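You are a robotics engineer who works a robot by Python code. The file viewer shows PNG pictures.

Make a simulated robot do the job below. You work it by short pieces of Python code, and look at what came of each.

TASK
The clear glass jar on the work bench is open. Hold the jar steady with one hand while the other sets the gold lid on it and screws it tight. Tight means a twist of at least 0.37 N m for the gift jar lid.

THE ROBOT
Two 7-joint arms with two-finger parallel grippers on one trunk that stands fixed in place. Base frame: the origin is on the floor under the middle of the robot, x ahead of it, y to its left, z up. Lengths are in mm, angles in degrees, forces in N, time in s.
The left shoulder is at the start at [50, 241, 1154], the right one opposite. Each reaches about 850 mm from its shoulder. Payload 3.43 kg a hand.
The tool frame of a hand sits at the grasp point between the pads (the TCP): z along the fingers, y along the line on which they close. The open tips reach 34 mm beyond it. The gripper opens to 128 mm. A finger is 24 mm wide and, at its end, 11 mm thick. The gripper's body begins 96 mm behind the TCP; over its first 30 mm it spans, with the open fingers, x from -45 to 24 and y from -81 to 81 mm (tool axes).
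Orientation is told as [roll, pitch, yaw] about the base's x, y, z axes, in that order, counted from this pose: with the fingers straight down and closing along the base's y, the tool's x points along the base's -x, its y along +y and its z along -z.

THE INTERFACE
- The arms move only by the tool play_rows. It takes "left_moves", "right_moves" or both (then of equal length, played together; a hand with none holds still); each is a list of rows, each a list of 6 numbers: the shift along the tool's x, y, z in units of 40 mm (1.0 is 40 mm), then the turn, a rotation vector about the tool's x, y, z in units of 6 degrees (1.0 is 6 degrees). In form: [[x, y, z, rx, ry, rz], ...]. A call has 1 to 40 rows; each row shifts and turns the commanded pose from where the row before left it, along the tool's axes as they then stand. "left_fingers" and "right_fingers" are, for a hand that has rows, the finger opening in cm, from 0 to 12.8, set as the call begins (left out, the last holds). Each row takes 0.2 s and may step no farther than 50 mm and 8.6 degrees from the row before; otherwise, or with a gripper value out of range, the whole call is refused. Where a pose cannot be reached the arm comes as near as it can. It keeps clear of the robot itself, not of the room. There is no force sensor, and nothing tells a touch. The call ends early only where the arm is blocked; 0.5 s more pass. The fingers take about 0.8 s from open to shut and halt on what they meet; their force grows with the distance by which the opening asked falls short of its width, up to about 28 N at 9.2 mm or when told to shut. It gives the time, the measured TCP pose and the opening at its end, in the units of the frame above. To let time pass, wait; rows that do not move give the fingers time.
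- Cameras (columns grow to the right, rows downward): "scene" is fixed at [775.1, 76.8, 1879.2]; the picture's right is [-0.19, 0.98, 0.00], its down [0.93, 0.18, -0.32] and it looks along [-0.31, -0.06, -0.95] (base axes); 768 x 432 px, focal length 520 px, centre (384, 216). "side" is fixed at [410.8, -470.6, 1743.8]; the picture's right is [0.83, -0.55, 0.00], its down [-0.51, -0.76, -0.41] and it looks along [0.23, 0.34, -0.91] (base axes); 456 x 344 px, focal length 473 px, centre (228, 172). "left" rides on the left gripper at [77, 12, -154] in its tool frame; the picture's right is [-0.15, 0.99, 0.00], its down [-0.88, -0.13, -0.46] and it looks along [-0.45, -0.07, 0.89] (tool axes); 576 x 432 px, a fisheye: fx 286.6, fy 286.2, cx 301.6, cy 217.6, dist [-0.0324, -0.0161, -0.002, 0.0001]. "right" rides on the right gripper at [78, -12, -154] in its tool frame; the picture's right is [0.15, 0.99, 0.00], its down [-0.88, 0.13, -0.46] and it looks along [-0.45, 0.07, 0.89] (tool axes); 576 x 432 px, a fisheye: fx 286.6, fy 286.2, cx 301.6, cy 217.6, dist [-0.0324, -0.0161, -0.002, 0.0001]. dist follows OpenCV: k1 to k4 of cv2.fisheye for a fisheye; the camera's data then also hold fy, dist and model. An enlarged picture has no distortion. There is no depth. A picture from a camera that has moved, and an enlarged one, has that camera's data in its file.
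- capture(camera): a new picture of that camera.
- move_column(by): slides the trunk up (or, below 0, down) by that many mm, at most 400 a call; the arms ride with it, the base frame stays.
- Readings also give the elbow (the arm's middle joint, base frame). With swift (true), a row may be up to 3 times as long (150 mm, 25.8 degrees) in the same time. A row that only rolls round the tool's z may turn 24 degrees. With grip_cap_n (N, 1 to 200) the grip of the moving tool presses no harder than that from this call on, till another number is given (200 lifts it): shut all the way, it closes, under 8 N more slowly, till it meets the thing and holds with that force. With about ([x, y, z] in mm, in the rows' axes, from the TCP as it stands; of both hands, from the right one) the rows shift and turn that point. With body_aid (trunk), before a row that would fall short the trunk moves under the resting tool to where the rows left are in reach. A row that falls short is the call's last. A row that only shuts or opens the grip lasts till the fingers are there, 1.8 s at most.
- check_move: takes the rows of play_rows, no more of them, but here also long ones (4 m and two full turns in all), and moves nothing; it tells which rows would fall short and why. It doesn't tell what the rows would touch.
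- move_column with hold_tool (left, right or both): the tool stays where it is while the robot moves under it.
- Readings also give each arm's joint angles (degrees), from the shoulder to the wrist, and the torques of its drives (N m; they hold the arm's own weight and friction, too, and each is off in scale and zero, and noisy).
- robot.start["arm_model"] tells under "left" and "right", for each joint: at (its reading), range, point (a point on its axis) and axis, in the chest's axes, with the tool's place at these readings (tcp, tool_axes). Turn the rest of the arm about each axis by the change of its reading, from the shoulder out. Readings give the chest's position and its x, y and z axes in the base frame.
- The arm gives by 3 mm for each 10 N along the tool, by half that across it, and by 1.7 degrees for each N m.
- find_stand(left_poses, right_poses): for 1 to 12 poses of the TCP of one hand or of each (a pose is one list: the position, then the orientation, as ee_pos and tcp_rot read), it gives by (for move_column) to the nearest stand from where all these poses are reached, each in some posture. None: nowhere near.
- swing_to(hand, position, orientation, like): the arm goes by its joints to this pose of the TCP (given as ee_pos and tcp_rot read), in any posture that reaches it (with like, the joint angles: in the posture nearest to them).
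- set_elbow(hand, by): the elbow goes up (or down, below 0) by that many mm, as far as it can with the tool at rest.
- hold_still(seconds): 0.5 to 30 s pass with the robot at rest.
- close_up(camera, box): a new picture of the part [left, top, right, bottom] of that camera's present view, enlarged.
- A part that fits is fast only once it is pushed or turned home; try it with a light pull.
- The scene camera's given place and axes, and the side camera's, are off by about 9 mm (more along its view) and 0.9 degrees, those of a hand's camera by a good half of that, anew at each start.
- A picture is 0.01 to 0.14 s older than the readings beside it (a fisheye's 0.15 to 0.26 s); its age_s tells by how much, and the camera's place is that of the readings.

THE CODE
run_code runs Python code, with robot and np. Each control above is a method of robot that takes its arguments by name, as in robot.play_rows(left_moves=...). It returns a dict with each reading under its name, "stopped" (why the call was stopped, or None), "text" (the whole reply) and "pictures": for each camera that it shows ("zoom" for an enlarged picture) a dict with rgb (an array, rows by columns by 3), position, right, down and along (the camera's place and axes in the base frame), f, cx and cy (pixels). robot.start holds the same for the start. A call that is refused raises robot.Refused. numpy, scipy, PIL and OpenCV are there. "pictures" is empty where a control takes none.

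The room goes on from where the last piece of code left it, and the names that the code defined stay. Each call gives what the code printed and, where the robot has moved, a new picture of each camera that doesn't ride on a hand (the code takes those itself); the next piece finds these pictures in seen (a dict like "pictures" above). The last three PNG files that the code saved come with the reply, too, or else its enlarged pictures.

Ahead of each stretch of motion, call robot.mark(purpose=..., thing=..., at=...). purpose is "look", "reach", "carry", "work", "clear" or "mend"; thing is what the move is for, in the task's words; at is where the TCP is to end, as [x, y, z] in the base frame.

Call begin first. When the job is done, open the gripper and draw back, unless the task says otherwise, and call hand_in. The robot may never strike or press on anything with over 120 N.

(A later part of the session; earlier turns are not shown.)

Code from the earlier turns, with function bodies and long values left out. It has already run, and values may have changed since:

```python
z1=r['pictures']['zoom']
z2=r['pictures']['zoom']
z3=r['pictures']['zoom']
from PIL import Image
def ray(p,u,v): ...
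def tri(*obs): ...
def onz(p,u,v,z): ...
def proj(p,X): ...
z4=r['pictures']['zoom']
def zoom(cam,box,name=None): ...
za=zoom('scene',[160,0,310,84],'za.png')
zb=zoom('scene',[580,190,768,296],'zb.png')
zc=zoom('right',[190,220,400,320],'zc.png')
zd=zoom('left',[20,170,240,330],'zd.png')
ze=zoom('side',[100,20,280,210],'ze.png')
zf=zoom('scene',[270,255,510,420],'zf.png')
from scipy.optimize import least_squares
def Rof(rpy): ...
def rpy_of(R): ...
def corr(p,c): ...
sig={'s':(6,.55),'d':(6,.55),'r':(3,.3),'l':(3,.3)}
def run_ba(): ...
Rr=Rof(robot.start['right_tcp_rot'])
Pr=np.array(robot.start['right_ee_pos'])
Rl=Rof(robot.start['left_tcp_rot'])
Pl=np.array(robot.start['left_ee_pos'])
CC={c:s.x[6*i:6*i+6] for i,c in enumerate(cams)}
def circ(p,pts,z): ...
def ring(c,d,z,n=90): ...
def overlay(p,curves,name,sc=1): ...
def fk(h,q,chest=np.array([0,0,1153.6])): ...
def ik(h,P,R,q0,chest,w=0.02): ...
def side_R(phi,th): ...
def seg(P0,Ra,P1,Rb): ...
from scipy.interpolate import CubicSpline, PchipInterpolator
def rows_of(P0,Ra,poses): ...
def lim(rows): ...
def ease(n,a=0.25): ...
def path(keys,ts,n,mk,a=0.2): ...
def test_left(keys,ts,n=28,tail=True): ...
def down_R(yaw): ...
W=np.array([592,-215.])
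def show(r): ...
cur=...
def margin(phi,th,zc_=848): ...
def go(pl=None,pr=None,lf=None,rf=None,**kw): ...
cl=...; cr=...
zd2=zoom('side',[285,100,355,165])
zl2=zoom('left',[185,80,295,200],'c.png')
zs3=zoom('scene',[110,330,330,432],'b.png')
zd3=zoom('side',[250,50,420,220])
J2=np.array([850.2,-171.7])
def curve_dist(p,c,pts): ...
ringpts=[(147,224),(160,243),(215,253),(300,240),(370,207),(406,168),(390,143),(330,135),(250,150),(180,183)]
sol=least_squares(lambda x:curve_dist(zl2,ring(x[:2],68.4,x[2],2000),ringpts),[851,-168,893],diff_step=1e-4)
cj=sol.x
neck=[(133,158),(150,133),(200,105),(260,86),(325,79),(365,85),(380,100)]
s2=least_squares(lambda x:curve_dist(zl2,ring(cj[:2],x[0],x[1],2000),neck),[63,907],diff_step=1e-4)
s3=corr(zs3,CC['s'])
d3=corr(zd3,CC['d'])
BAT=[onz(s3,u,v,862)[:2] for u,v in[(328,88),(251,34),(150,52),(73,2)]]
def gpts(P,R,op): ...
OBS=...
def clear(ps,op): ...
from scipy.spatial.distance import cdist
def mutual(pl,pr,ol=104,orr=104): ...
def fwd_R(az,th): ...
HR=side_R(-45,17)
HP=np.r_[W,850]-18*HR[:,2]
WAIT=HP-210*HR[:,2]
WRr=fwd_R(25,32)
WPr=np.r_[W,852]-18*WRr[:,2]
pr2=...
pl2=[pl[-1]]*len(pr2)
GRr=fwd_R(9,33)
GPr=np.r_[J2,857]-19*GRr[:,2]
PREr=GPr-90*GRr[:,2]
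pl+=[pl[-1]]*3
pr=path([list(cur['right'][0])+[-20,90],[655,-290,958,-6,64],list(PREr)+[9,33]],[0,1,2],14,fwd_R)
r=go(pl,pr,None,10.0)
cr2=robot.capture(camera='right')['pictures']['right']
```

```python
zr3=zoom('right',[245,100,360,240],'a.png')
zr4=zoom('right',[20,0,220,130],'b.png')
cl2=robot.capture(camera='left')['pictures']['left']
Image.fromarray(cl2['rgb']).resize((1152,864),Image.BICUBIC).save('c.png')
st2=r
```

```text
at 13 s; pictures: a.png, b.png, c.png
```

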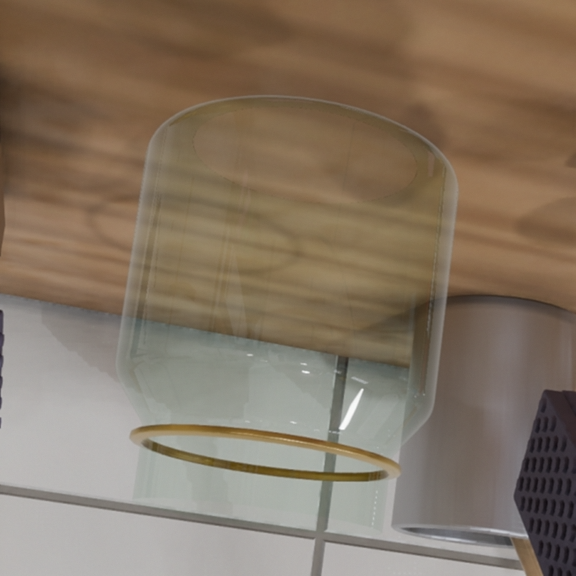

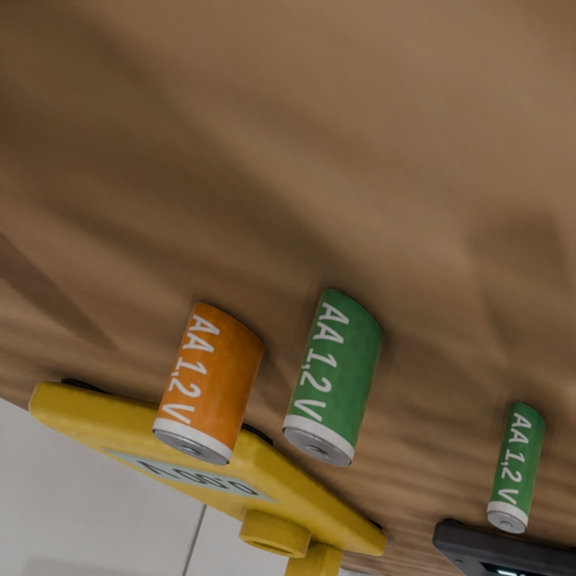

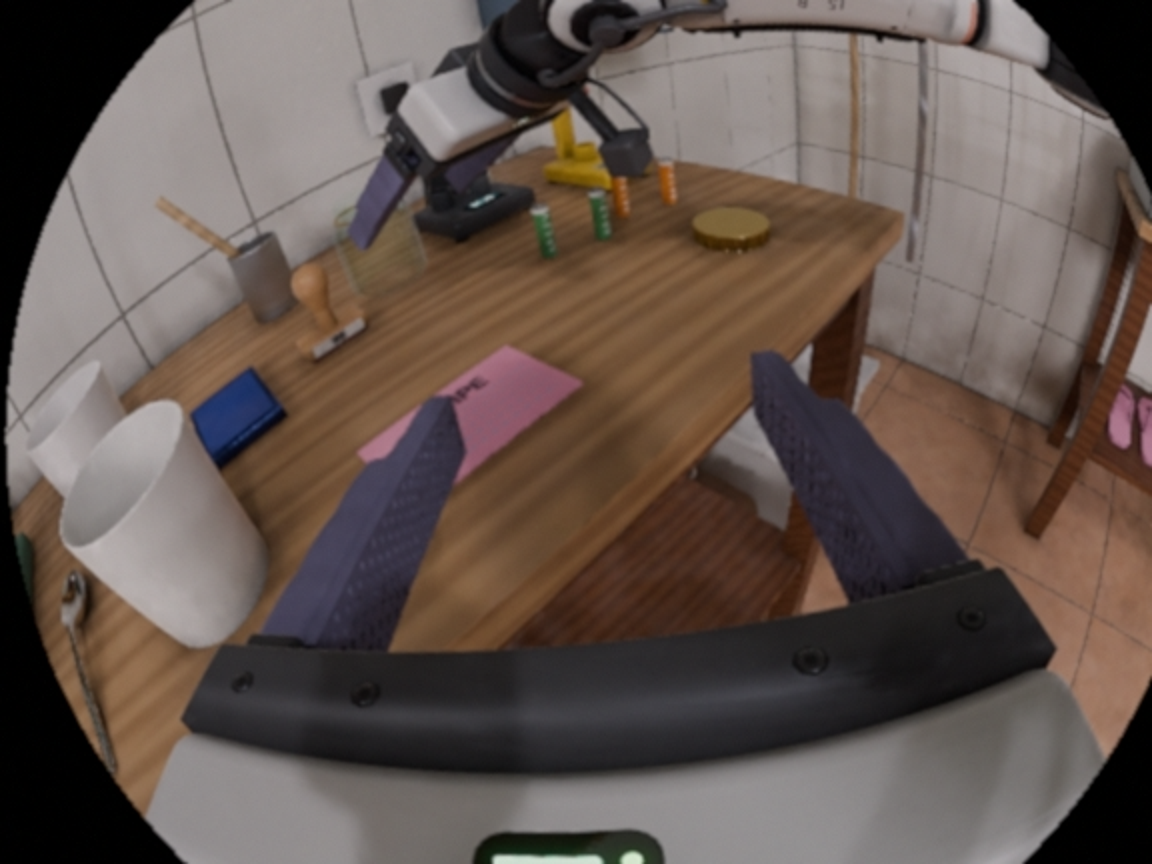

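```python
def camR(p): return np.c_[p['right'],p['down'],p['along']]
def corr_m(p,m,e=np.zeros(6)):
    R=camR(p);return corr(p,np.r_[R@m[:3],R@m[3:]]+e)
h=lambda u,v:(u/2,v/2)
OB={
'cA':[('s',zf,122,40),('d',ze,248,333),('r0',zc,371,281),('l0',zd,242,67),('r1',cr,*h(1003,224)),('l2',cl2,*h(583,384))],
'cB':[('s',zf,281,71),('d',ze,191,250),('r0',zc,515,298),('l0',zd,296,59)],
'cC':[('s',zf,259,168),('d',ze,245,219),('r0',zc,491,363),('l2',cl2,*h(359,453))],
'cD':[('s',zf,96,135),('d',ze,303,299),('r0',zc,355,347),('l0',zd,263,97),('r1',cr,*h(1003,353)),('l1',cl,*h(724,573)),('l2',cl2,*h(508,345)),('r2',cr2,*h(916,4))],
'lid':[('s',z1,253,86),('d',z3,210,184),('r0',zc,100,292),('l0',zd,154,97),('r1',cr,*h(601,350)),('l1',cl,*h(1031,348)),('l2',cl2,*h(731,222))],
'jar':[('s',z4,319,201),('d',z2,241,153)],
'jar2':[('d',zd2,473/2,275/2),('l1',zl2,276,192),('r2',zr3,266,455)],
'b0':[('s',z4,137,22),('d',z2,258,314),('l0',zd,222,141),('l1',cl,*h(772,270)),('r2',zr4,507,522),('l2',cl2,*h(540,209))],
'b1':[('s',zs3,250,34),('l1',cl,*h(857,254)),('r2',zr4,317,447),('l2',cl2,*h(597,193))],
'b2':[('s',zs3,149,52),('l1',cl,*h(872,218)),('r2',zr4,190,450),('r1',cr,*h(664,595))],
'b3':[('s',z1,147,186),('l1',cl,*h(932,213)),('r1',cr,*h(560,580)),('l2',cl2,*h(666,163))],
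'stamp':[('s',zf,127,361),('d',ze,376,166),('l0',zd,307,160),('l1',cl,*h(351,364)),('r1',cr,*h(1078,579)),('r2',cr2,*h(826,399)),('l2',cl2,*h(309,283))],
'cup':[('s',zf,433,174),('d',ze,177,103),('l0',zd,334,104)],
'spoon':[('s',zf,626,143),('d',ze,88,93),('l0',zd,420,45),('l2',cl2,*h(114,772))],
'pad1':[('s',zf,257,298),('d',ze,299,168)],
'pad2':[('s',zf,357,318),('d',ze,267,126)],
}
AN=[('s',za,437,316.5,Pr+Rr@[-11,0,34],4),('s',zb,277,330,Pl+Rl@[-11,0,34],5),
('r0',zc,76.5,57,Pr+Rr@[0,-64,34],3),('r0',zc,512.5,121,Pr+Rr@[0,64,34],3)]
def ba2():
    names=list(OB);views=sorted({c for n in names for c,*_ in OB[n] if len(c)>1})
    X0=np.array([tri(*[(p,u,v) for c,p,u,v in OB[n]])[0] for n in names]);nv=len(views)
    def get(x):
        C={c:x[6*i:6*i+6] for i,c in enumerate('sdrl')};E={v:x[24+6*i:30+6*i] for i,v in enumerate(views)}
        return C,E,x[24+6*nv:].reshape(-1,3)
    def cam(C,E,c,p): return corr(p,C[c]) if len(c)==1 else corr_m(p,C[c[0]],E[c])
    def res(x):
        C,E,X=get(x);r=[]
        for c in 'sdrl': r+=list(C[c][:3]/sig[c][0])+list(C[c][3:]/sig[c][1])
        for v in views: r+=list(E[v][:3]/.6)+list(E[v][3:]/.12)
        for n,P in zip(names,X):
            for c,p,u,v in OB[n]:
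                r+=list((proj(cam(C,E,c,p),P)[0]-[u,v])/(0.7 if p.get('model')=='fisheye' else 1.4))
        for c,p,u,v,P,s in AN: r+=list((proj(corr(p,C[c]) if len(c)==1 else corr_m(p,C[c[0]]),P)[0]-[u,v])/s)
        zs=X[:4,2];r+=list((zs-zs.mean())/.3)
        r.append((X[names.index('jar'),2]-X[names.index('jar2'),2])/.3)
        return np.array(r)
    s=least_squares(res,np.r_[np.zeros(24+6*nv),X0.ravel()],loss='soft_l1')
    C,E,X=get(s.x);sd=np.sqrt(np.diag(np.linalg.inv(s.jac.T@s.jac)))[24+6*nv:].reshape(-1,3)
    for c in C:print(c,C[c].round(2))
    for n,P,d in zip(names,X,sd):print(n,P.round(1),d.round(1),[round(float(np.linalg.norm(proj(cam(C,E,c,p),P)[0]-[u,v])),1) for c,p,u,v in OB[n]])
    return C,E,dict(zip(names,X))
C2,E2,PT2=ba2()
```

```text
s [-11.3   -0.14 -17.66   0.2    0.52  -0.05]
d [ 0.99  4.69 -0.33 -0.1  -0.57  0.11]
r [ 2.74 -1.96 -6.84 -0.45 -0.07 -0.24]
l [ 1.27 -3.26  1.56  0.18 -0.16  0.09]
cA [ 562.7 -152.7  823.5] [1.1 1.  1.2] [0.2, 0.2, 0.6, 0.4, 0.2, 0.3]
cB [562.3 -26.1 823.5] [1.3 1.1 1.3] [0.4, 0.2, 0.6, 0.3]
cC [638.4 -26.5 823.6] [1.3 1.  1.2] [0.2, 0.6, 0.2, 0.1]
cD [ 638.4 -153.2  823.6] [1.1 0.9 1.2] [0.7, 0.8, 0.0, 0.8, 1.1, 0.7, 0.7, 0.2]
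lid [ 600.4 -379.9  833.8] [1.2 1.2 1.7] [0.4, 0.5, 0.2, 2.5, 1.1, 0.8, 1.1]
jar [ 761.2 -191.   898.9] [1.2 1.  1.1] [0.2, 0.5]
jar2 [ 848.8 -169.9  898.9] [1.5 1.  1.1] [0.8, 0.5, 0.6]
b0 [ 720.2 -270.   869.5] [1.2 1.  1.2] [0.5, 0.9, 2.6, 0.5, 0.4, 0.5]
b1 [ 700.5 -320.4  869. ] [1.3 1.2 1.3] [0.4, 0.4, 0.2, 0.8]
b2 [ 720.2 -370.4  869.9] [1.3 1.3 1.3] [0.6, 0.5, 0.3, 0.8]
b3 [ 700.  -420.3  868.8] [1.4 1.5 1.7] [0.2, 0.4, 0.2, 1.0]
stamp [790.4 -79.8 883.1] [1.4 1.  1.2] [1.1, 0.9, 0.3, 0.5, 0.3, 0.8, 0.9]
cup [630.5 100.3 920.5] [1.4 1.3 2.9] [0.9, 0.5, 3.5]
spoon [566.7 242.9 824.1] [1.5 1.5 2.3] [0.8, 0.4, 2.4, 0.5]
pad1 [730.9  -6.6 832.8] [1.5 1.3 3.6] [0.3, 0.5]
pad2 [730.6  67.2 833.4] [1.5 1.3 3.8] [0.0, 0.0]
at 13 s; pictures: none, as the robot has not moved
```

```python
ZT=823.0;J2=PT2['jar2'][:2].copy();L=PT2['lid'][:2].copy()
for k in OBS: OBS[k]=(OBS[k][0],OBS[k][1]+2,OBS[k][2],OBS[k][3]+6)
GPr=np.r_[J2,861]-18*GRr[:,2]+[1,0.8,0]
P0=cur['right'][0]
ps=[(P0+(GPr-P0)*t,GRr) for t in ease(6,0.3)]
print(clear(ps,100),robot.check_move(right_moves=rows_of(*cur['right'],ps))['text'])
robot.mark(purpose='reach',thing='clear glass jar',at=[float(v) for v in GPr])
r=go(None,ps)
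r=go(None,[ps[-1]],None,0.0);show(r)
c=robot.capture(camera='right')['pictures']['right']
overlay(corr_m(c,C2['r']),[ring(J2,68.4,898.9),ring(J2,80,882),ring(J2,80,826),ring(J2,62.5,914.5)],'o1.png',2)
```

```text
{'table': 24, 'cup': 172, 'stamp': 14, 'stampbase': 20, 'charger': 11, 'plate': 26, 'bat0': 43, 'bat1': 70, 'bat2': 105, 'bat3': 152} every row is in reach
right err [-1.5 -1.6  0.6] [0.16 0.03 0.05]
right err [-1.4 -1.8  0.8] [0.15 0.12 0.05]
stopped None
clock 15.7
left_ee_pos [438.9, -58.2, 916.4]
left_tcp_rot [0.5, 73.1, 135.8]
left_gripper_width 103.9
left_joint angles [114.9, 27.7, -117.4, 135.2, 7.9, -52.7, -69.9]
left_joint torques [11.95, 3.75, 4.96, -0.66, -0.88, -0.28, 0.07]
right_ee_pos [833.5, -173.3, 871.6]
right_tcp_rot [0.3, -56.9, 8.8]
right_gripper_width 79.0
right_joint angles [92.3, 15.1, -98.6, 38.6, -104.5, 32.5, -153.1]
right_joint torques [19.03, -0.23, 4.25, -1.07, -0.22, -0.79, -0.02]
chest position [0.7, 0.3, 1003.5]
at 16 s; pictures: scene, side, o1.png
```

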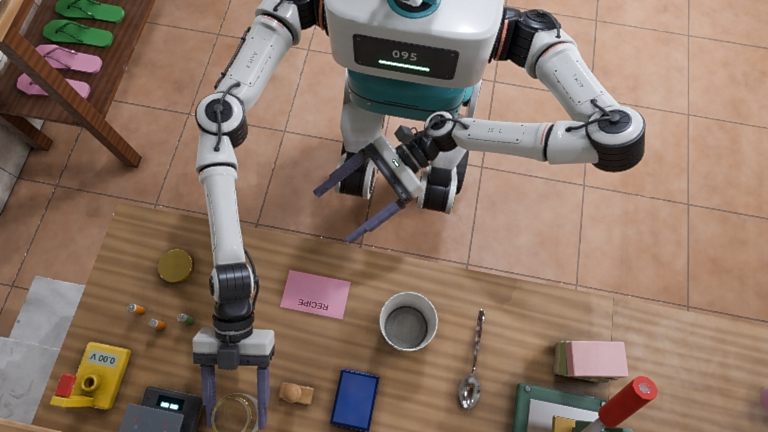

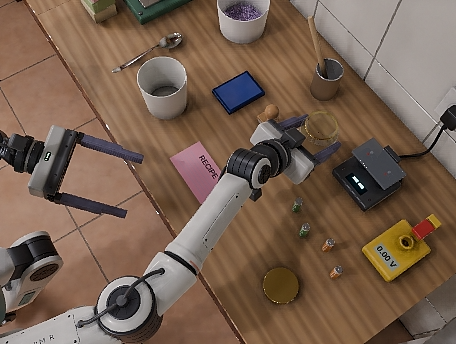

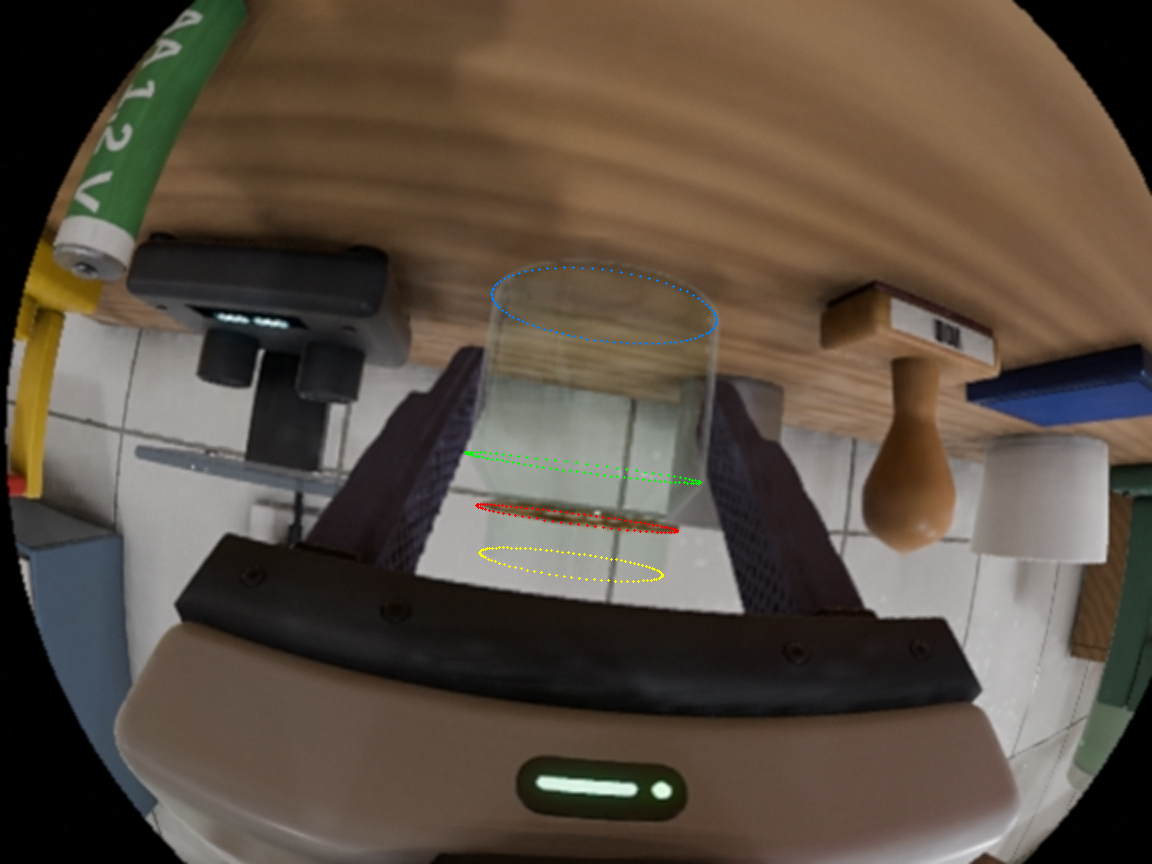

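```python
WRr=fwd_R(25,33);WPr=np.r_[W,861]-18*WRr[:,2]+[0,0,-0.3]
ps=path([list(GPr)+[9,33],list(GPr+[-35,-5,32])+[9,33],[690,-190,908,15,33],list(WPr+[22,4,26])+[24,33],list(WPr+[0,0,4])+[25,33]],[0,1,2.6,4,5],14,fwd_R,a=0.25)+[(WPr,WRr)]
print(clear(ps,79),mutual([cur['left']]*len(ps),ps),lim(rows_of(*cur['right'],ps)))
t=robot.check_move(right_moves=rows_of(*cur['right'],ps))['text'];print(t)
if 'every row' in t:
    robot.mark(purpose='carry',thing='clear glass jar',at=[float(v) for v in WPr])
    r=go(None,ps);show(r)
    c=robot.capture(camera='right')['pictures']['right'];c2=robot.capture(camera='left')['pictures']['left']
    def jar_curves(c,dz=0): return [ring(c,68.4,898.9+dz),ring(c,80,882+dz),ring(c,80,826+dz),ring(c,62.5,914.5+dz)]
    overlay(corr_m(c,C2['r']),jar_curves(W),'o1.png',2)
    overlay(corr_m(c2,C2['l']),jar_curves(W),'o2.png',2)
```

```text
{'table': 24, 'cup': 172, 'stamp': 25, 'stampbase': 28, 'charger': 24, 'plate': 36, 'bat0': 31, 'bat1': 71, 'bat2': 109, 'bat3': 154} 70 (np.float64(34.0), np.float64(3.5))
every row is in reach
right err [-2.  -0.6  1.2] [0.01 0.11 0.08]
stopped None
clock 19.2
left_ee_pos [438.9, -58.2, 916.4]
left_tcp_rot [0.5, 73.1, 135.8]
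left_gripper_width 103.9
left_joint angles [115.2, 27.7, -117.2, 135.2, 8.3, -52.6, -70.0]
left_joint torques [12.26, 4.08, 5.23, -0.51, -0.8, -0.19, 0.03]
right_ee_pos [576.3, -222.0, 871.7]
right_tcp_rot [0.1, -56.9, 25.0]
right_gripper_width 79.0
right_joint angles [105.3, 66.6, -108.6, 116.9, -123.8, 34.4, -134.4]
right_joint torques [9.58, -2.26, 7.02, -0.21, -0.44, -0.49, -0.03]
chest position [-1.1, 0.0, 1002.2]
at 19 s; pictures: scene, side, o1.png, o2.png
```

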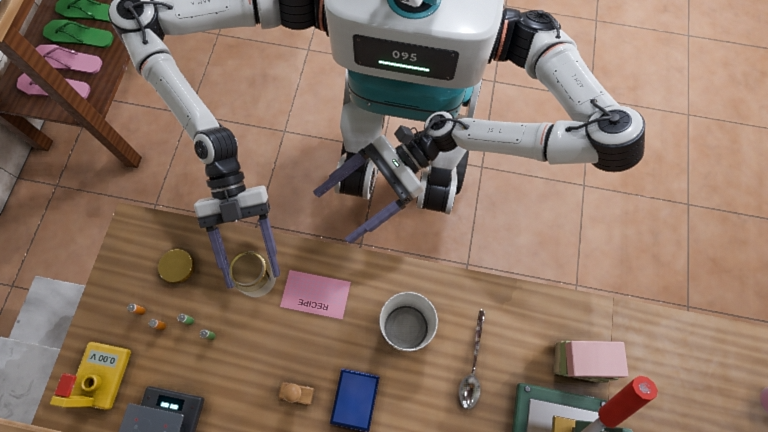

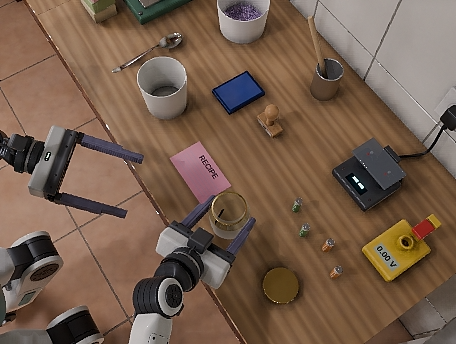

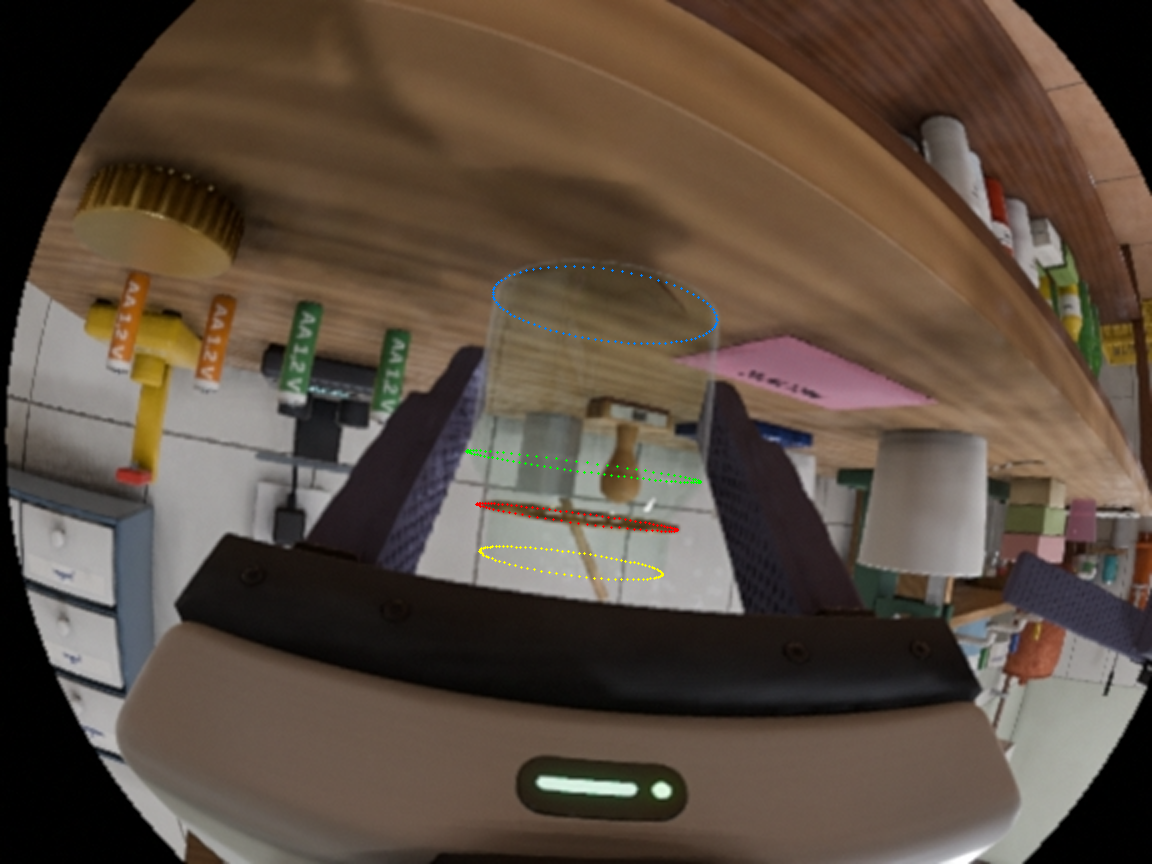

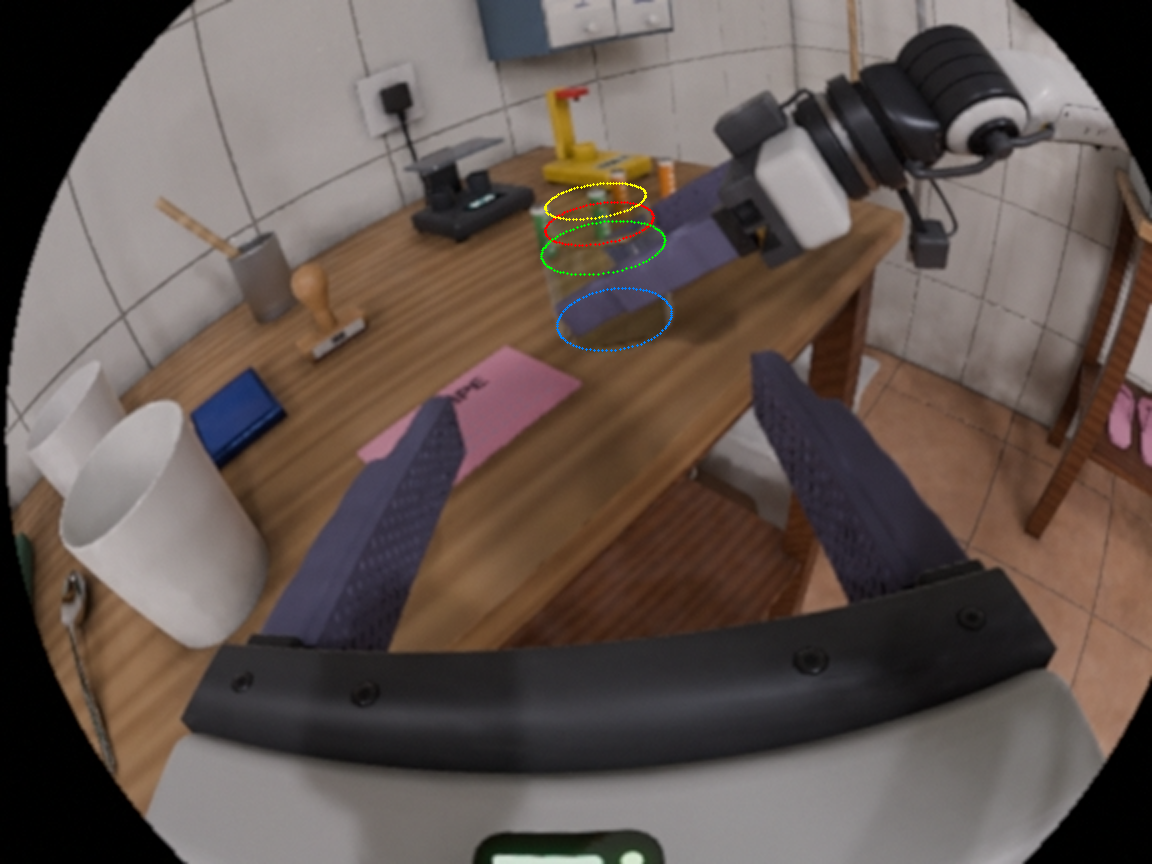

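```python
cr3=c;cl3=c2
zr5=zoom('right',[30,72,130,146])
overlay(corr_m(zr5,C2['r']),[ring(L,66.5,833.8),ring(L,68,823)],'a.png',2)
zl5=zoom('left',[255,80,350,185],'b.png')
zs5=zoom('scene',[215,240,290,305],'c.png')
```

```text
at 19 s; pictures: a.png, b.png, c.png
```

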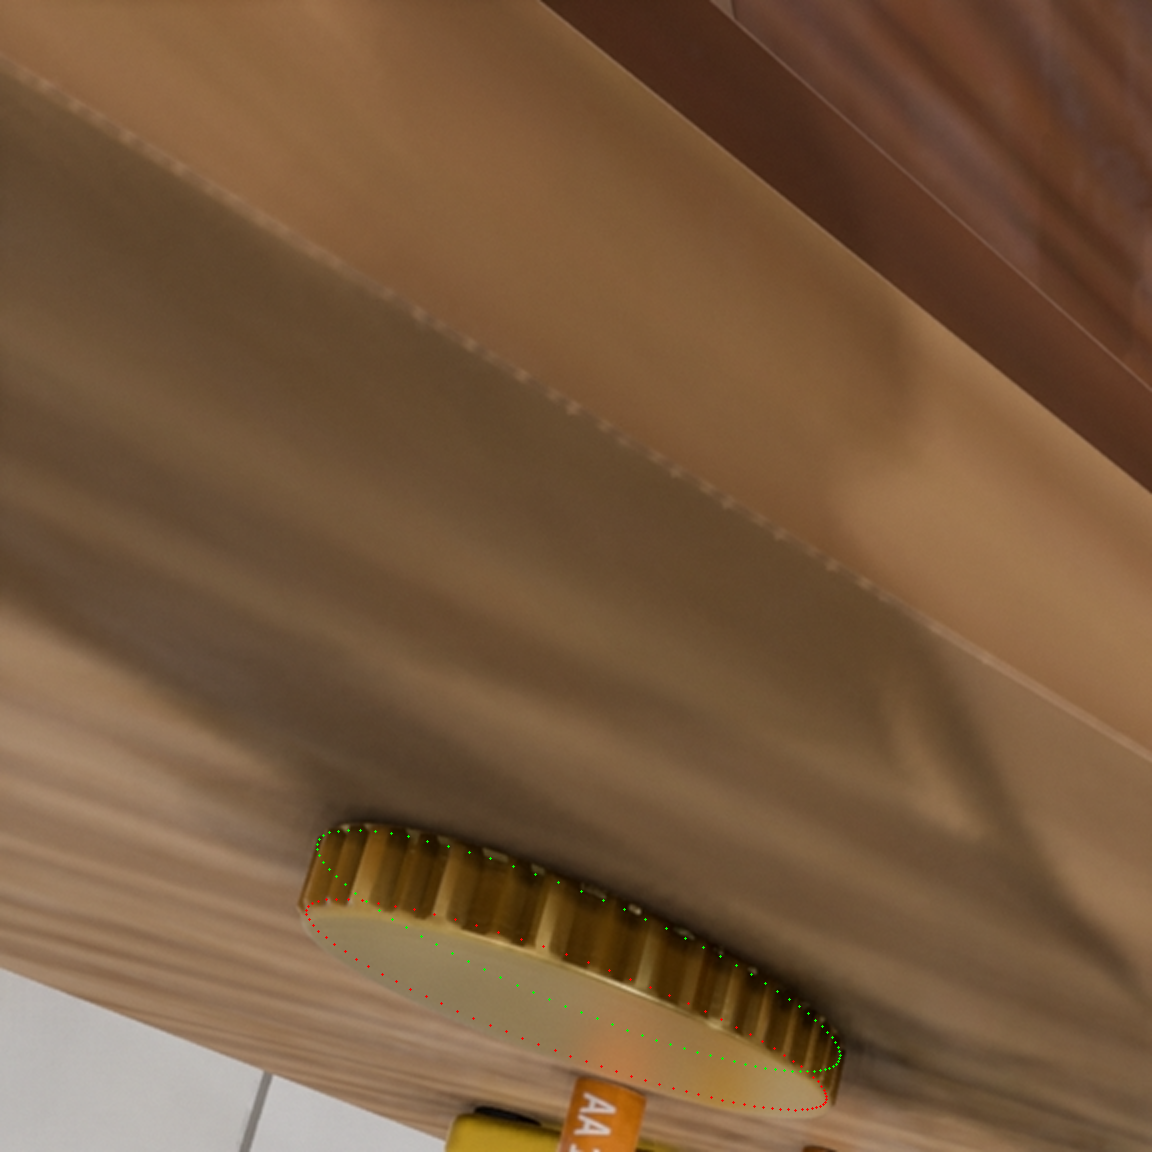

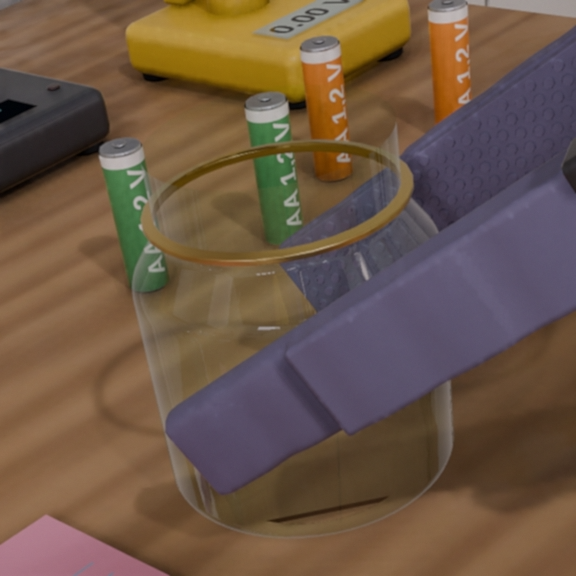

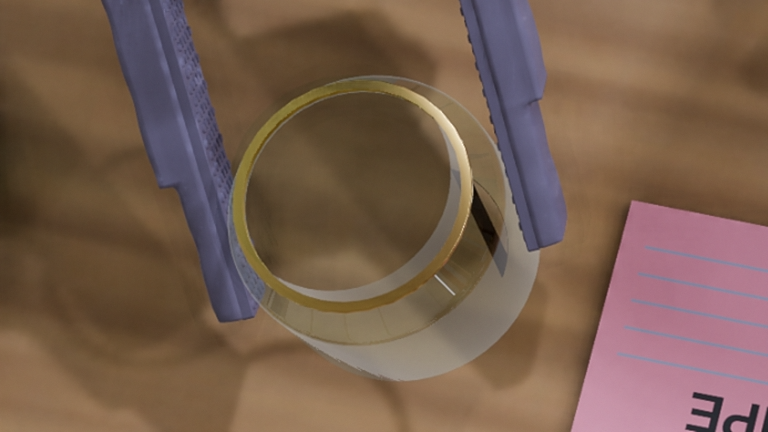

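```python
robot.mark(purpose='clear',thing='clear glass jar',at=[515.,-260.,925.])
r=go(None,[cur['right']],None,10.0);print(r['right_gripper_width'],r['right_ee_pos'])
zs6=zoom('scene',[215,240,290,305],'c.png')
def ringfit_auto(p,c0,z0,d=68.4,freez=False):
    pass
OBS['jar']=(W[0],W[1],41,884);OBS['neck']=(W[0],W[1],35,916)
HP=np.r_[W,857]-18*HR[:,2]
back=WPr-72*WRr[:,2]
pr=path([list(WPr)+[25,33],list(back)+[25,35],[535,-320,945,8,58],[L[0]-3,L[1]+1,915,-20,90]],[0,1,2,3.2],17,fwd_R,a=0.15)
P0=cur['left'][0]
pl=[cur['left']]*4+[(P0+(HP-P0)*t,HR) for t in ease(13,0.4)]
print(clear(pr,100),clear(pl,104),mutual(pl,pr,104,100),lim(rows_of(*cur['right'],pr)),sep='\n')
print(robot.check_move(left_moves=rows_of(*cur['left'],pl),right_moves=rows_of(*cur['right'],pr))['text'])
```

```text
right err [-1.9 -0.3 -1.3] [ 0.04 -0.09  0.1 ]
100.2 [576.4, -221.7, 869.2]
{'table': 27, 'cup': 209, 'stamp': 208, 'stampbase': 199, 'charger': 181, 'plate': 220, 'bat0': 84, 'bat1': 64, 'bat2': 93, 'bat3': 104, 'jar': 3, 'neck': 9}
{'table': 20, 'cup': 120, 'stamp': 159, 'stampbase': 146, 'charger': 184, 'plate': 221, 'bat0': 103, 'bat1': 134, 'bat2': 177, 'bat3': 197, 'jar': 11, 'neck': 17}
63
(np.float64(20.0), np.float64(7.7))
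every row is in reach
at 20 s; pictures: scene, side, c.png
```

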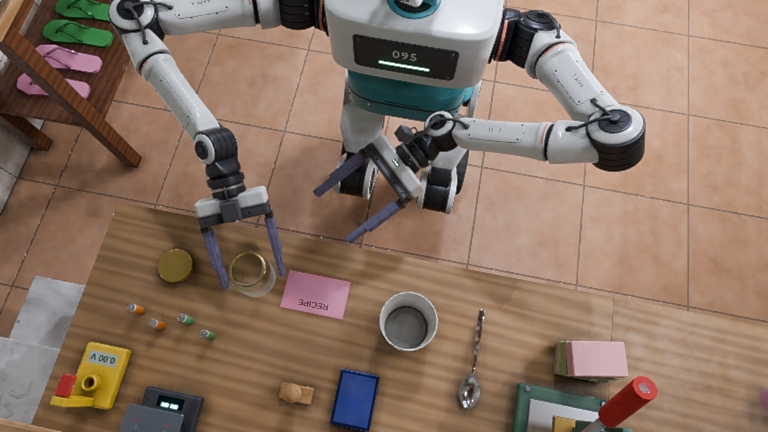

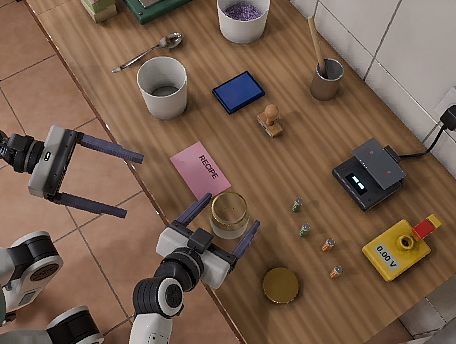

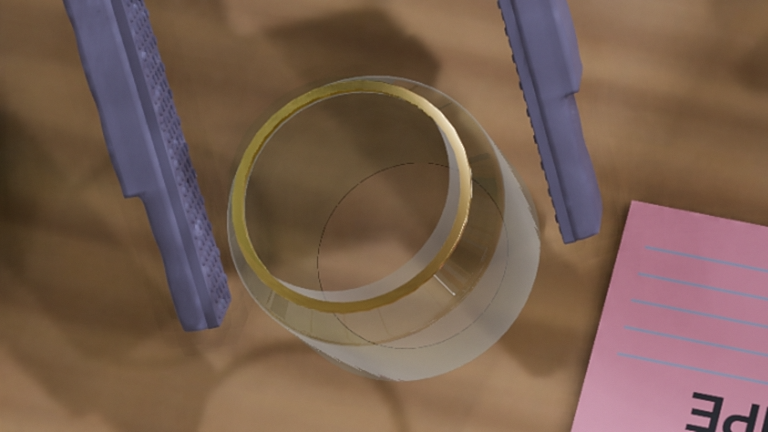

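```python
Wm=circ(corr(zs6,C2['s']),[(231,210),(350,80),(473,185),(345,313),(262,125),(440,270)],898.9);print(Wm)
W=np.array(Wm[0]);HP=np.r_[W,857]-18*HR[:,2]
back=WPr-85*WRr[:,2]+[0,0,8]
pr=path([list(WPr)+[25,33],list(back)+[25,34],[530,-325,958,8,60],[L[0]-2,L[1]+1,912,-20,90]],[0,1.1,2.1,3.3],18,fwd_R,a=0.15)
pl=[cur['left']]*4+[(P0+(HP-P0)*t,HR) for t in ease(14,0.4)]
cR=clear(pr,100);print(cR,mutual(pl,pr,104,100),lim(rows_of(*cur['right'],pr)),sep='\n')
t=robot.check_move(left_moves=rows_of(*cur['left'],pl),right_moves=rows_of(*cur['right'],pr))['text'];print(t)
if 'every row' in t and cR['jar']>=8 and np.linalg.norm(W-[592,-215])<5:
    robot.mark(purpose='reach',thing='clear glass jar (left hand) and gold lid (right hand)',at=[float(v) for v in HP])
    r=go(pl,pr);show(r)
    cr4=robot.capture(camera='right')['pictures']['right'];cl4=robot.capture(camera='left')['pictures']['left']
    zr6=zoom('right',[245,125,355,235])
    overlay(corr_m(zr6,C2['r']),[ring(L,66.5,834.2),ring(L,68,822.5)],'o1.png',2)
    overlay(corr_m(cl4,C2['l']),jar_curves(W),'o2.png',2)
```

```text
(array([ 591.1, -214.9]), np.float64(68.3), array([ 0.1, -0.2,  0.1, -0.2,  0.1,  0.1]))
{'table': 29, 'cup': 209, 'stamp': 209, 'stampbase': 199, 'charger': 182, 'plate': 219, 'bat0': 84, 'bat1': 63, 'bat2': 92, 'bat3': 103, 'jar': 2, 'neck': 8}
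62
(np.float64(19.7), np.float64(8.4))
every row is in reach
at 20 s; pictures: scene, side
```

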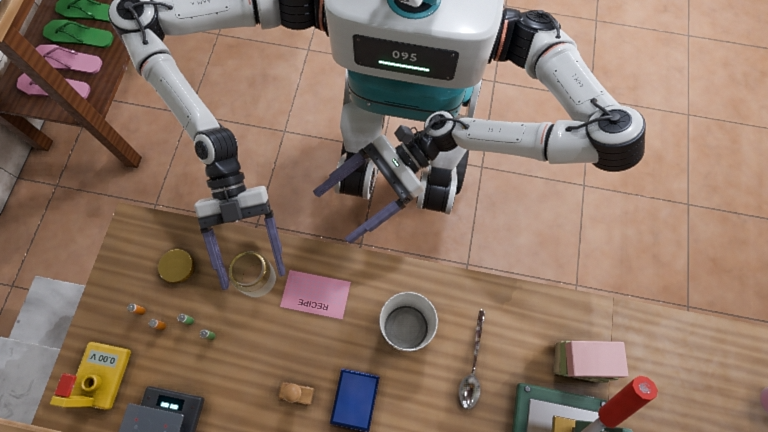

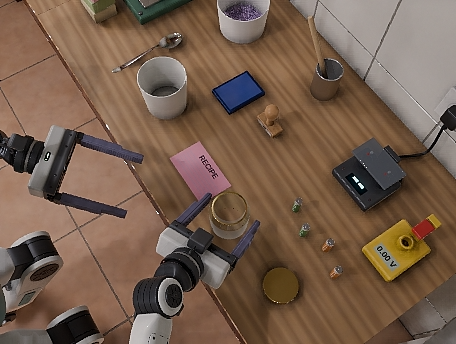

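```python
zax=WRr[:,2]
pr=[(WPr-d*zax+[0,0,d*0.1],WRr) for d in(6,18,35,53)]
k0=list(pr[-1][0])+[25,33]
f=CubicSpline([0,1,2],np.array([k0,[520,-318,958,9,58],[L[0]-2,L[1]+1,912,-20,90]]),bc_type=((1,np.r_[-zax*110+[0,0,12],0,5]),(1,[30,-10,-50,-15,18])))
tt=np.r_[np.linspace(0,1.85,14)[1:],1.95,2]
pr+=[(k[:3],fwd_R(*k[3:])) for k in f(tt)]
pl=[cur['left']]*5+[(P0+(HP-P0)*t,HR) for t in ease(len(pr)-5,0.4)]
cR=clear(pr,100);lm=lim(rows_of(*cur['right'],pr));print(cR,mutual(pl,pr,104,100),lm,sep='\n')
t=robot.check_move(left_moves=rows_of(*cur['left'],pl),right_moves=rows_of(*cur['right'],pr))['text'];print(t)
if 'every row' in t and cR['jar']>=8 and lm[1]<8.6:
    robot.mark(purpose='reach',thing='clear glass jar (left hand) and gold lid (right hand)',at=[float(v) for v in HP])
    r=go(pl,pr);show(r)
    cr4=robot.capture(camera='right')['pictures']['right'];cl4=robot.capture(camera='left')['pictures']['left']
    zr6=zoom('right',[245,125,355,235])
    overlay(corr_m(zr6,C2['r']),[ring(L,66.5,834.2),ring(L,68,822.5)],'o1.png',2)
    overlay(corr_m(cl4,C2['l']),jar_curves(W),'o2.png',2)
```

```text
{'table': 28, 'cup': 210, 'stamp': 206, 'stampbase': 197, 'charger': 178, 'plate': 219, 'bat0': 81, 'bat1': 63, 'bat2': 92, 'bat3': 103, 'jar': 9, 'neck': 15}
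67
(np.float64(19.0), np.float64(7.1))
every row is in reach
left err [ 0.2  0.1 -0.3] [-0.17  0.03  0.32]
right err [-1.7  1.1 -1.2] [-0.27  0.42  0.1 ]
stopped None
clock 24.6
left_ee_pos [579.1, -202.6, 862.0]
left_tcp_rot [0.5, 73.1, 135.8]
left_gripper_width 103.9
left_joint angles [100.1, 0.4, -115.8, 86.5, 7.3, -34.7, -71.1]
left_joint torques [15.34, 4.89, 5.83, -0.88, -0.75, -0.3, 0.09]
right_ee_pos [596.7, -377.8, 910.8]
right_tcp_rot [-0.4, 0.3, -19.9]
right_gripper_width 100.2
right_joint angles [110.1, 34.1, -105.3, 42.9, -76.1, 99.9, -152.3]
right_joint torques [16.66, -1.6, 4.04, -1.58, -0.1, -0.05, 0.03]
chest position [0.5, 0.4, 1005.2]
at 25 s; pictures: scene, side, o1.png, o2.png
```

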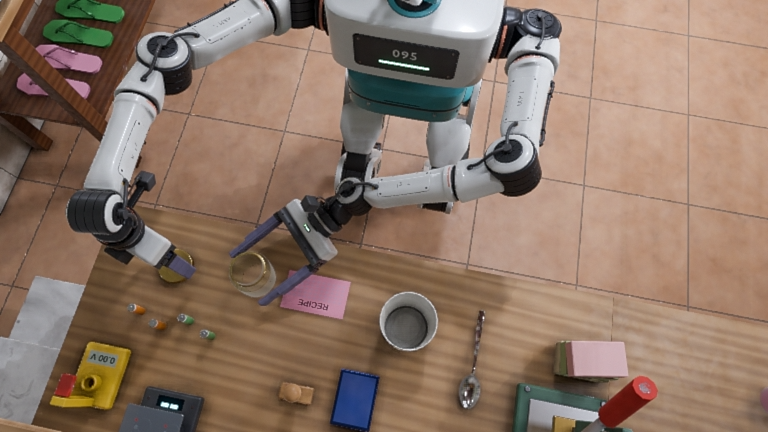

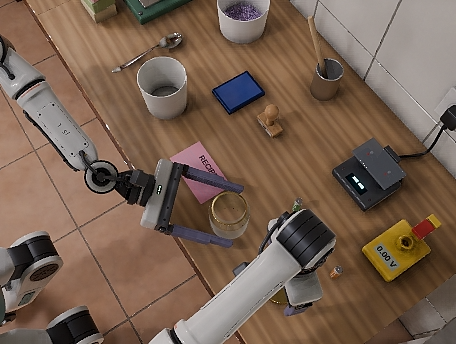

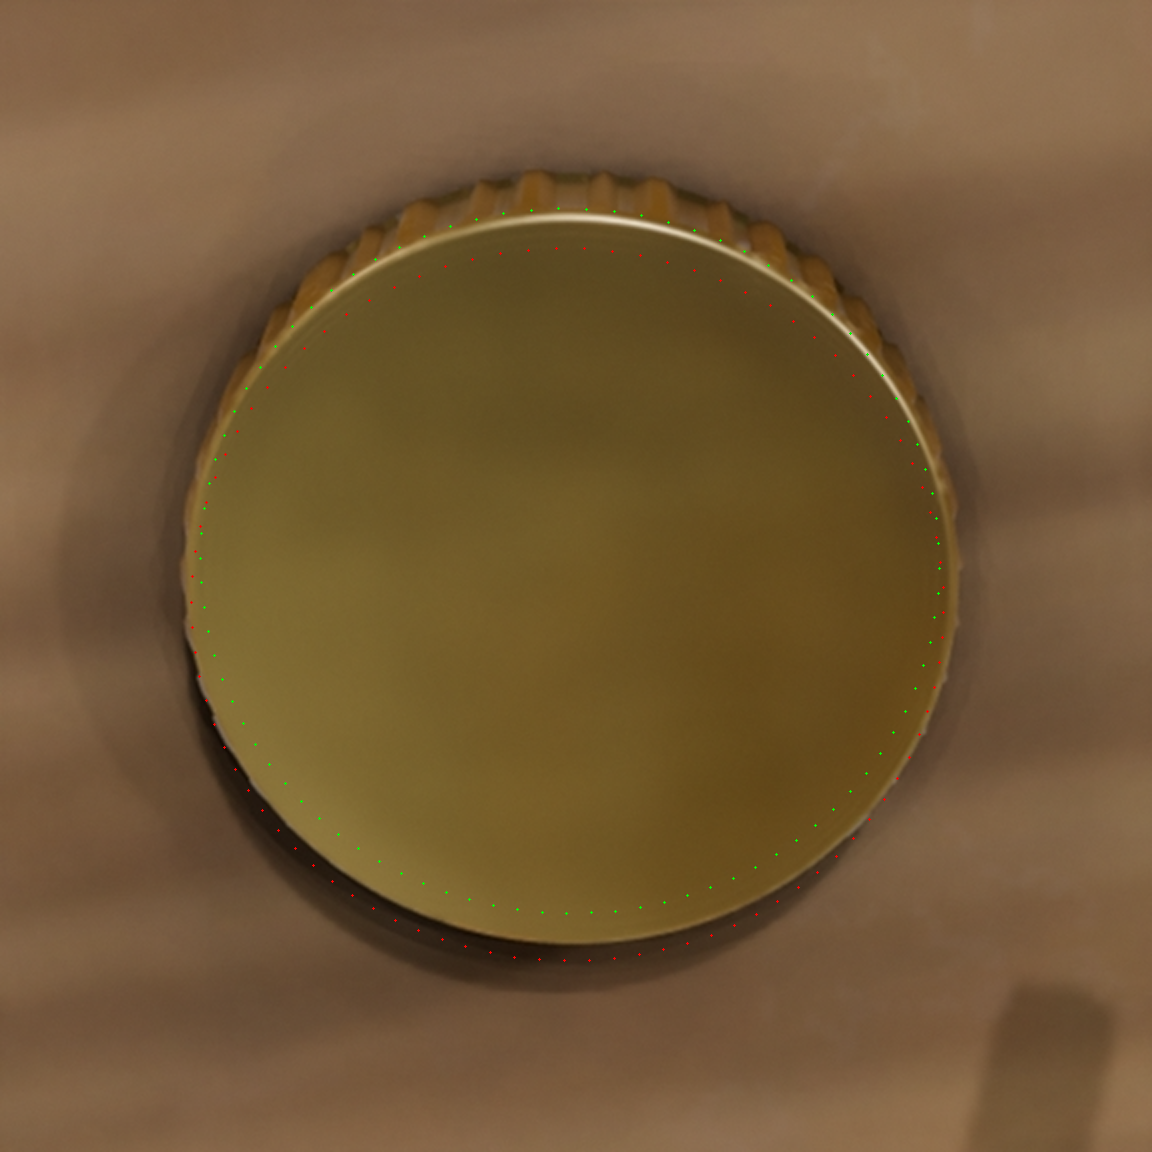

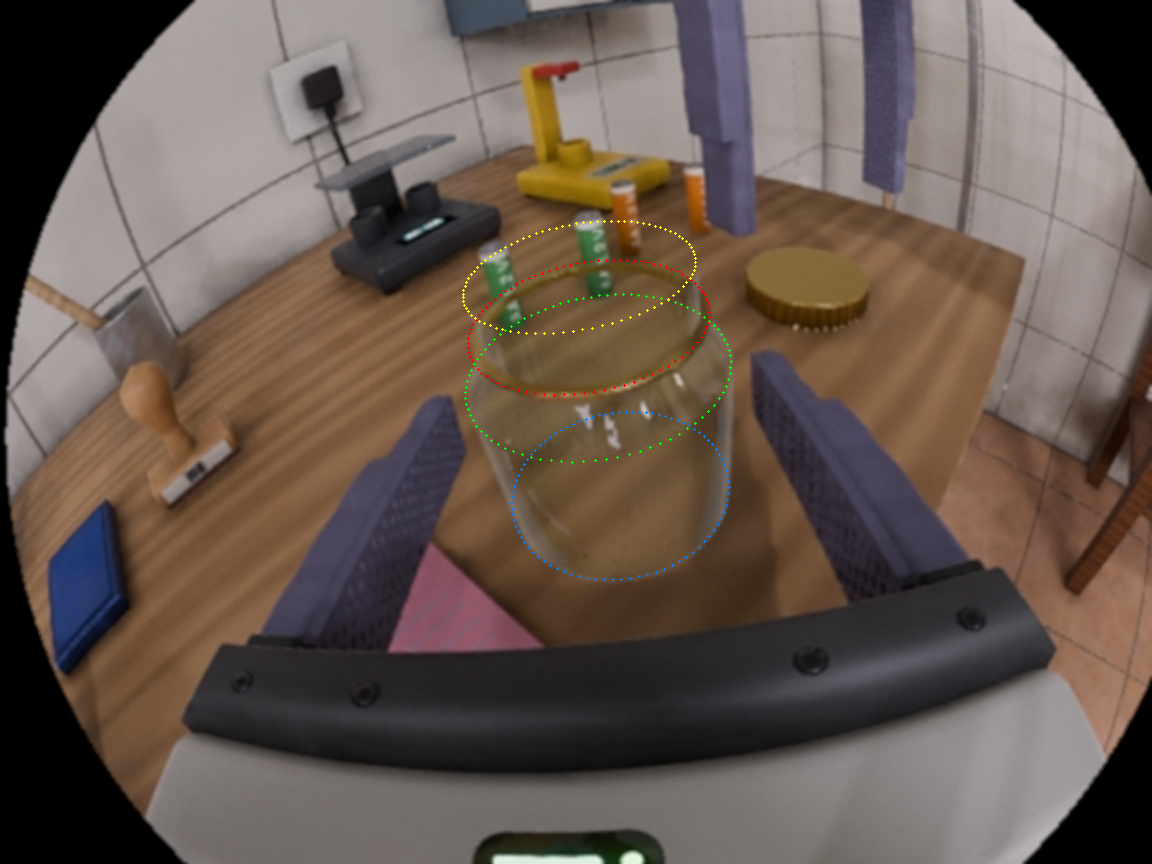

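```python
pz=corr_m(zr6,C2['r'])
Lm=circ(pz,[(a/2,b/2) for a,b in[(186,570),(570,213),(956,580),(580,943),(300,845),(850,335),(305,315),(865,820)]],834.3);print(Lm)
Lg=0.6*np.array(Lm[0])+0.4*L;print(Lg)
OFFR=np.array([1.5,0.0,0.5])
LR=down_R(-20);LP=np.r_[Lg,859]+OFFR
P0=cur['right'][0]
pr=[(P0+(LP-P0)*t,LR) for t in ease(5,0.35)]
robot.mark(purpose='reach',thing='gold lid (right hand), while the left grips the jar',at=[float(v) for v in LP])
r=go([cur['left']]*5,pr,0.0,8.6);show(r)
zl7=zoom('left',[340,90,470,190]);Image.fromarray(zl7['rgb']).resize((1152,1152),Image.BICUBIC).save('a.png')
zr7=zoom('right',[215,130,385,290]);overlay(corr_m(zr7,C2['r']),[ring(Lg,67.5,834.3),ring(r['right_ee_pos'],67.5,834.3)],'b.png',2)
```

```text
(array([ 598.4, -379.2]), np.float64(67.8), array([-0.1,  0.2,  0.1, -0.4,  0.4, -0.2, -0.1,  0.1]))
[ 599.2142549 -379.4740442]
left err [0.3 0.4 1.8] [-0.11 -0.03 -0.09]
right err [-2.2  0.5 -1.2] [-0.16 -0.15  0.1 ]
stopped None
clock 26.0
left_ee_pos [579.2, -202.3, 864.1]
left_tcp_rot [0.2, 73.1, 135.1]
left_gripper_width 76.9
left_joint angles [100.2, 0.5, -115.7, 86.4, 7.1, -34.1, -71.2]
left_joint torques [15.44, 4.37, 5.9, -1.48, -0.7, -0.24, 0.11]
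right_ee_pos [598.5, -379.0, 858.3]
right_tcp_rot [-0.1, -0.2, -19.9]
right_gripper_width 86.1
right_joint angles [105.5, 37.4, -105.3, 49.0, -77.2, 93.6, -149.6]
right_joint torques [16.04, -1.41, 4.72, -1.21, -0.01, -0.02, -0.01]
chest position [0.4, 0.3, 1005.2]
at 26 s; pictures: scene, side, a.png, b.png
```

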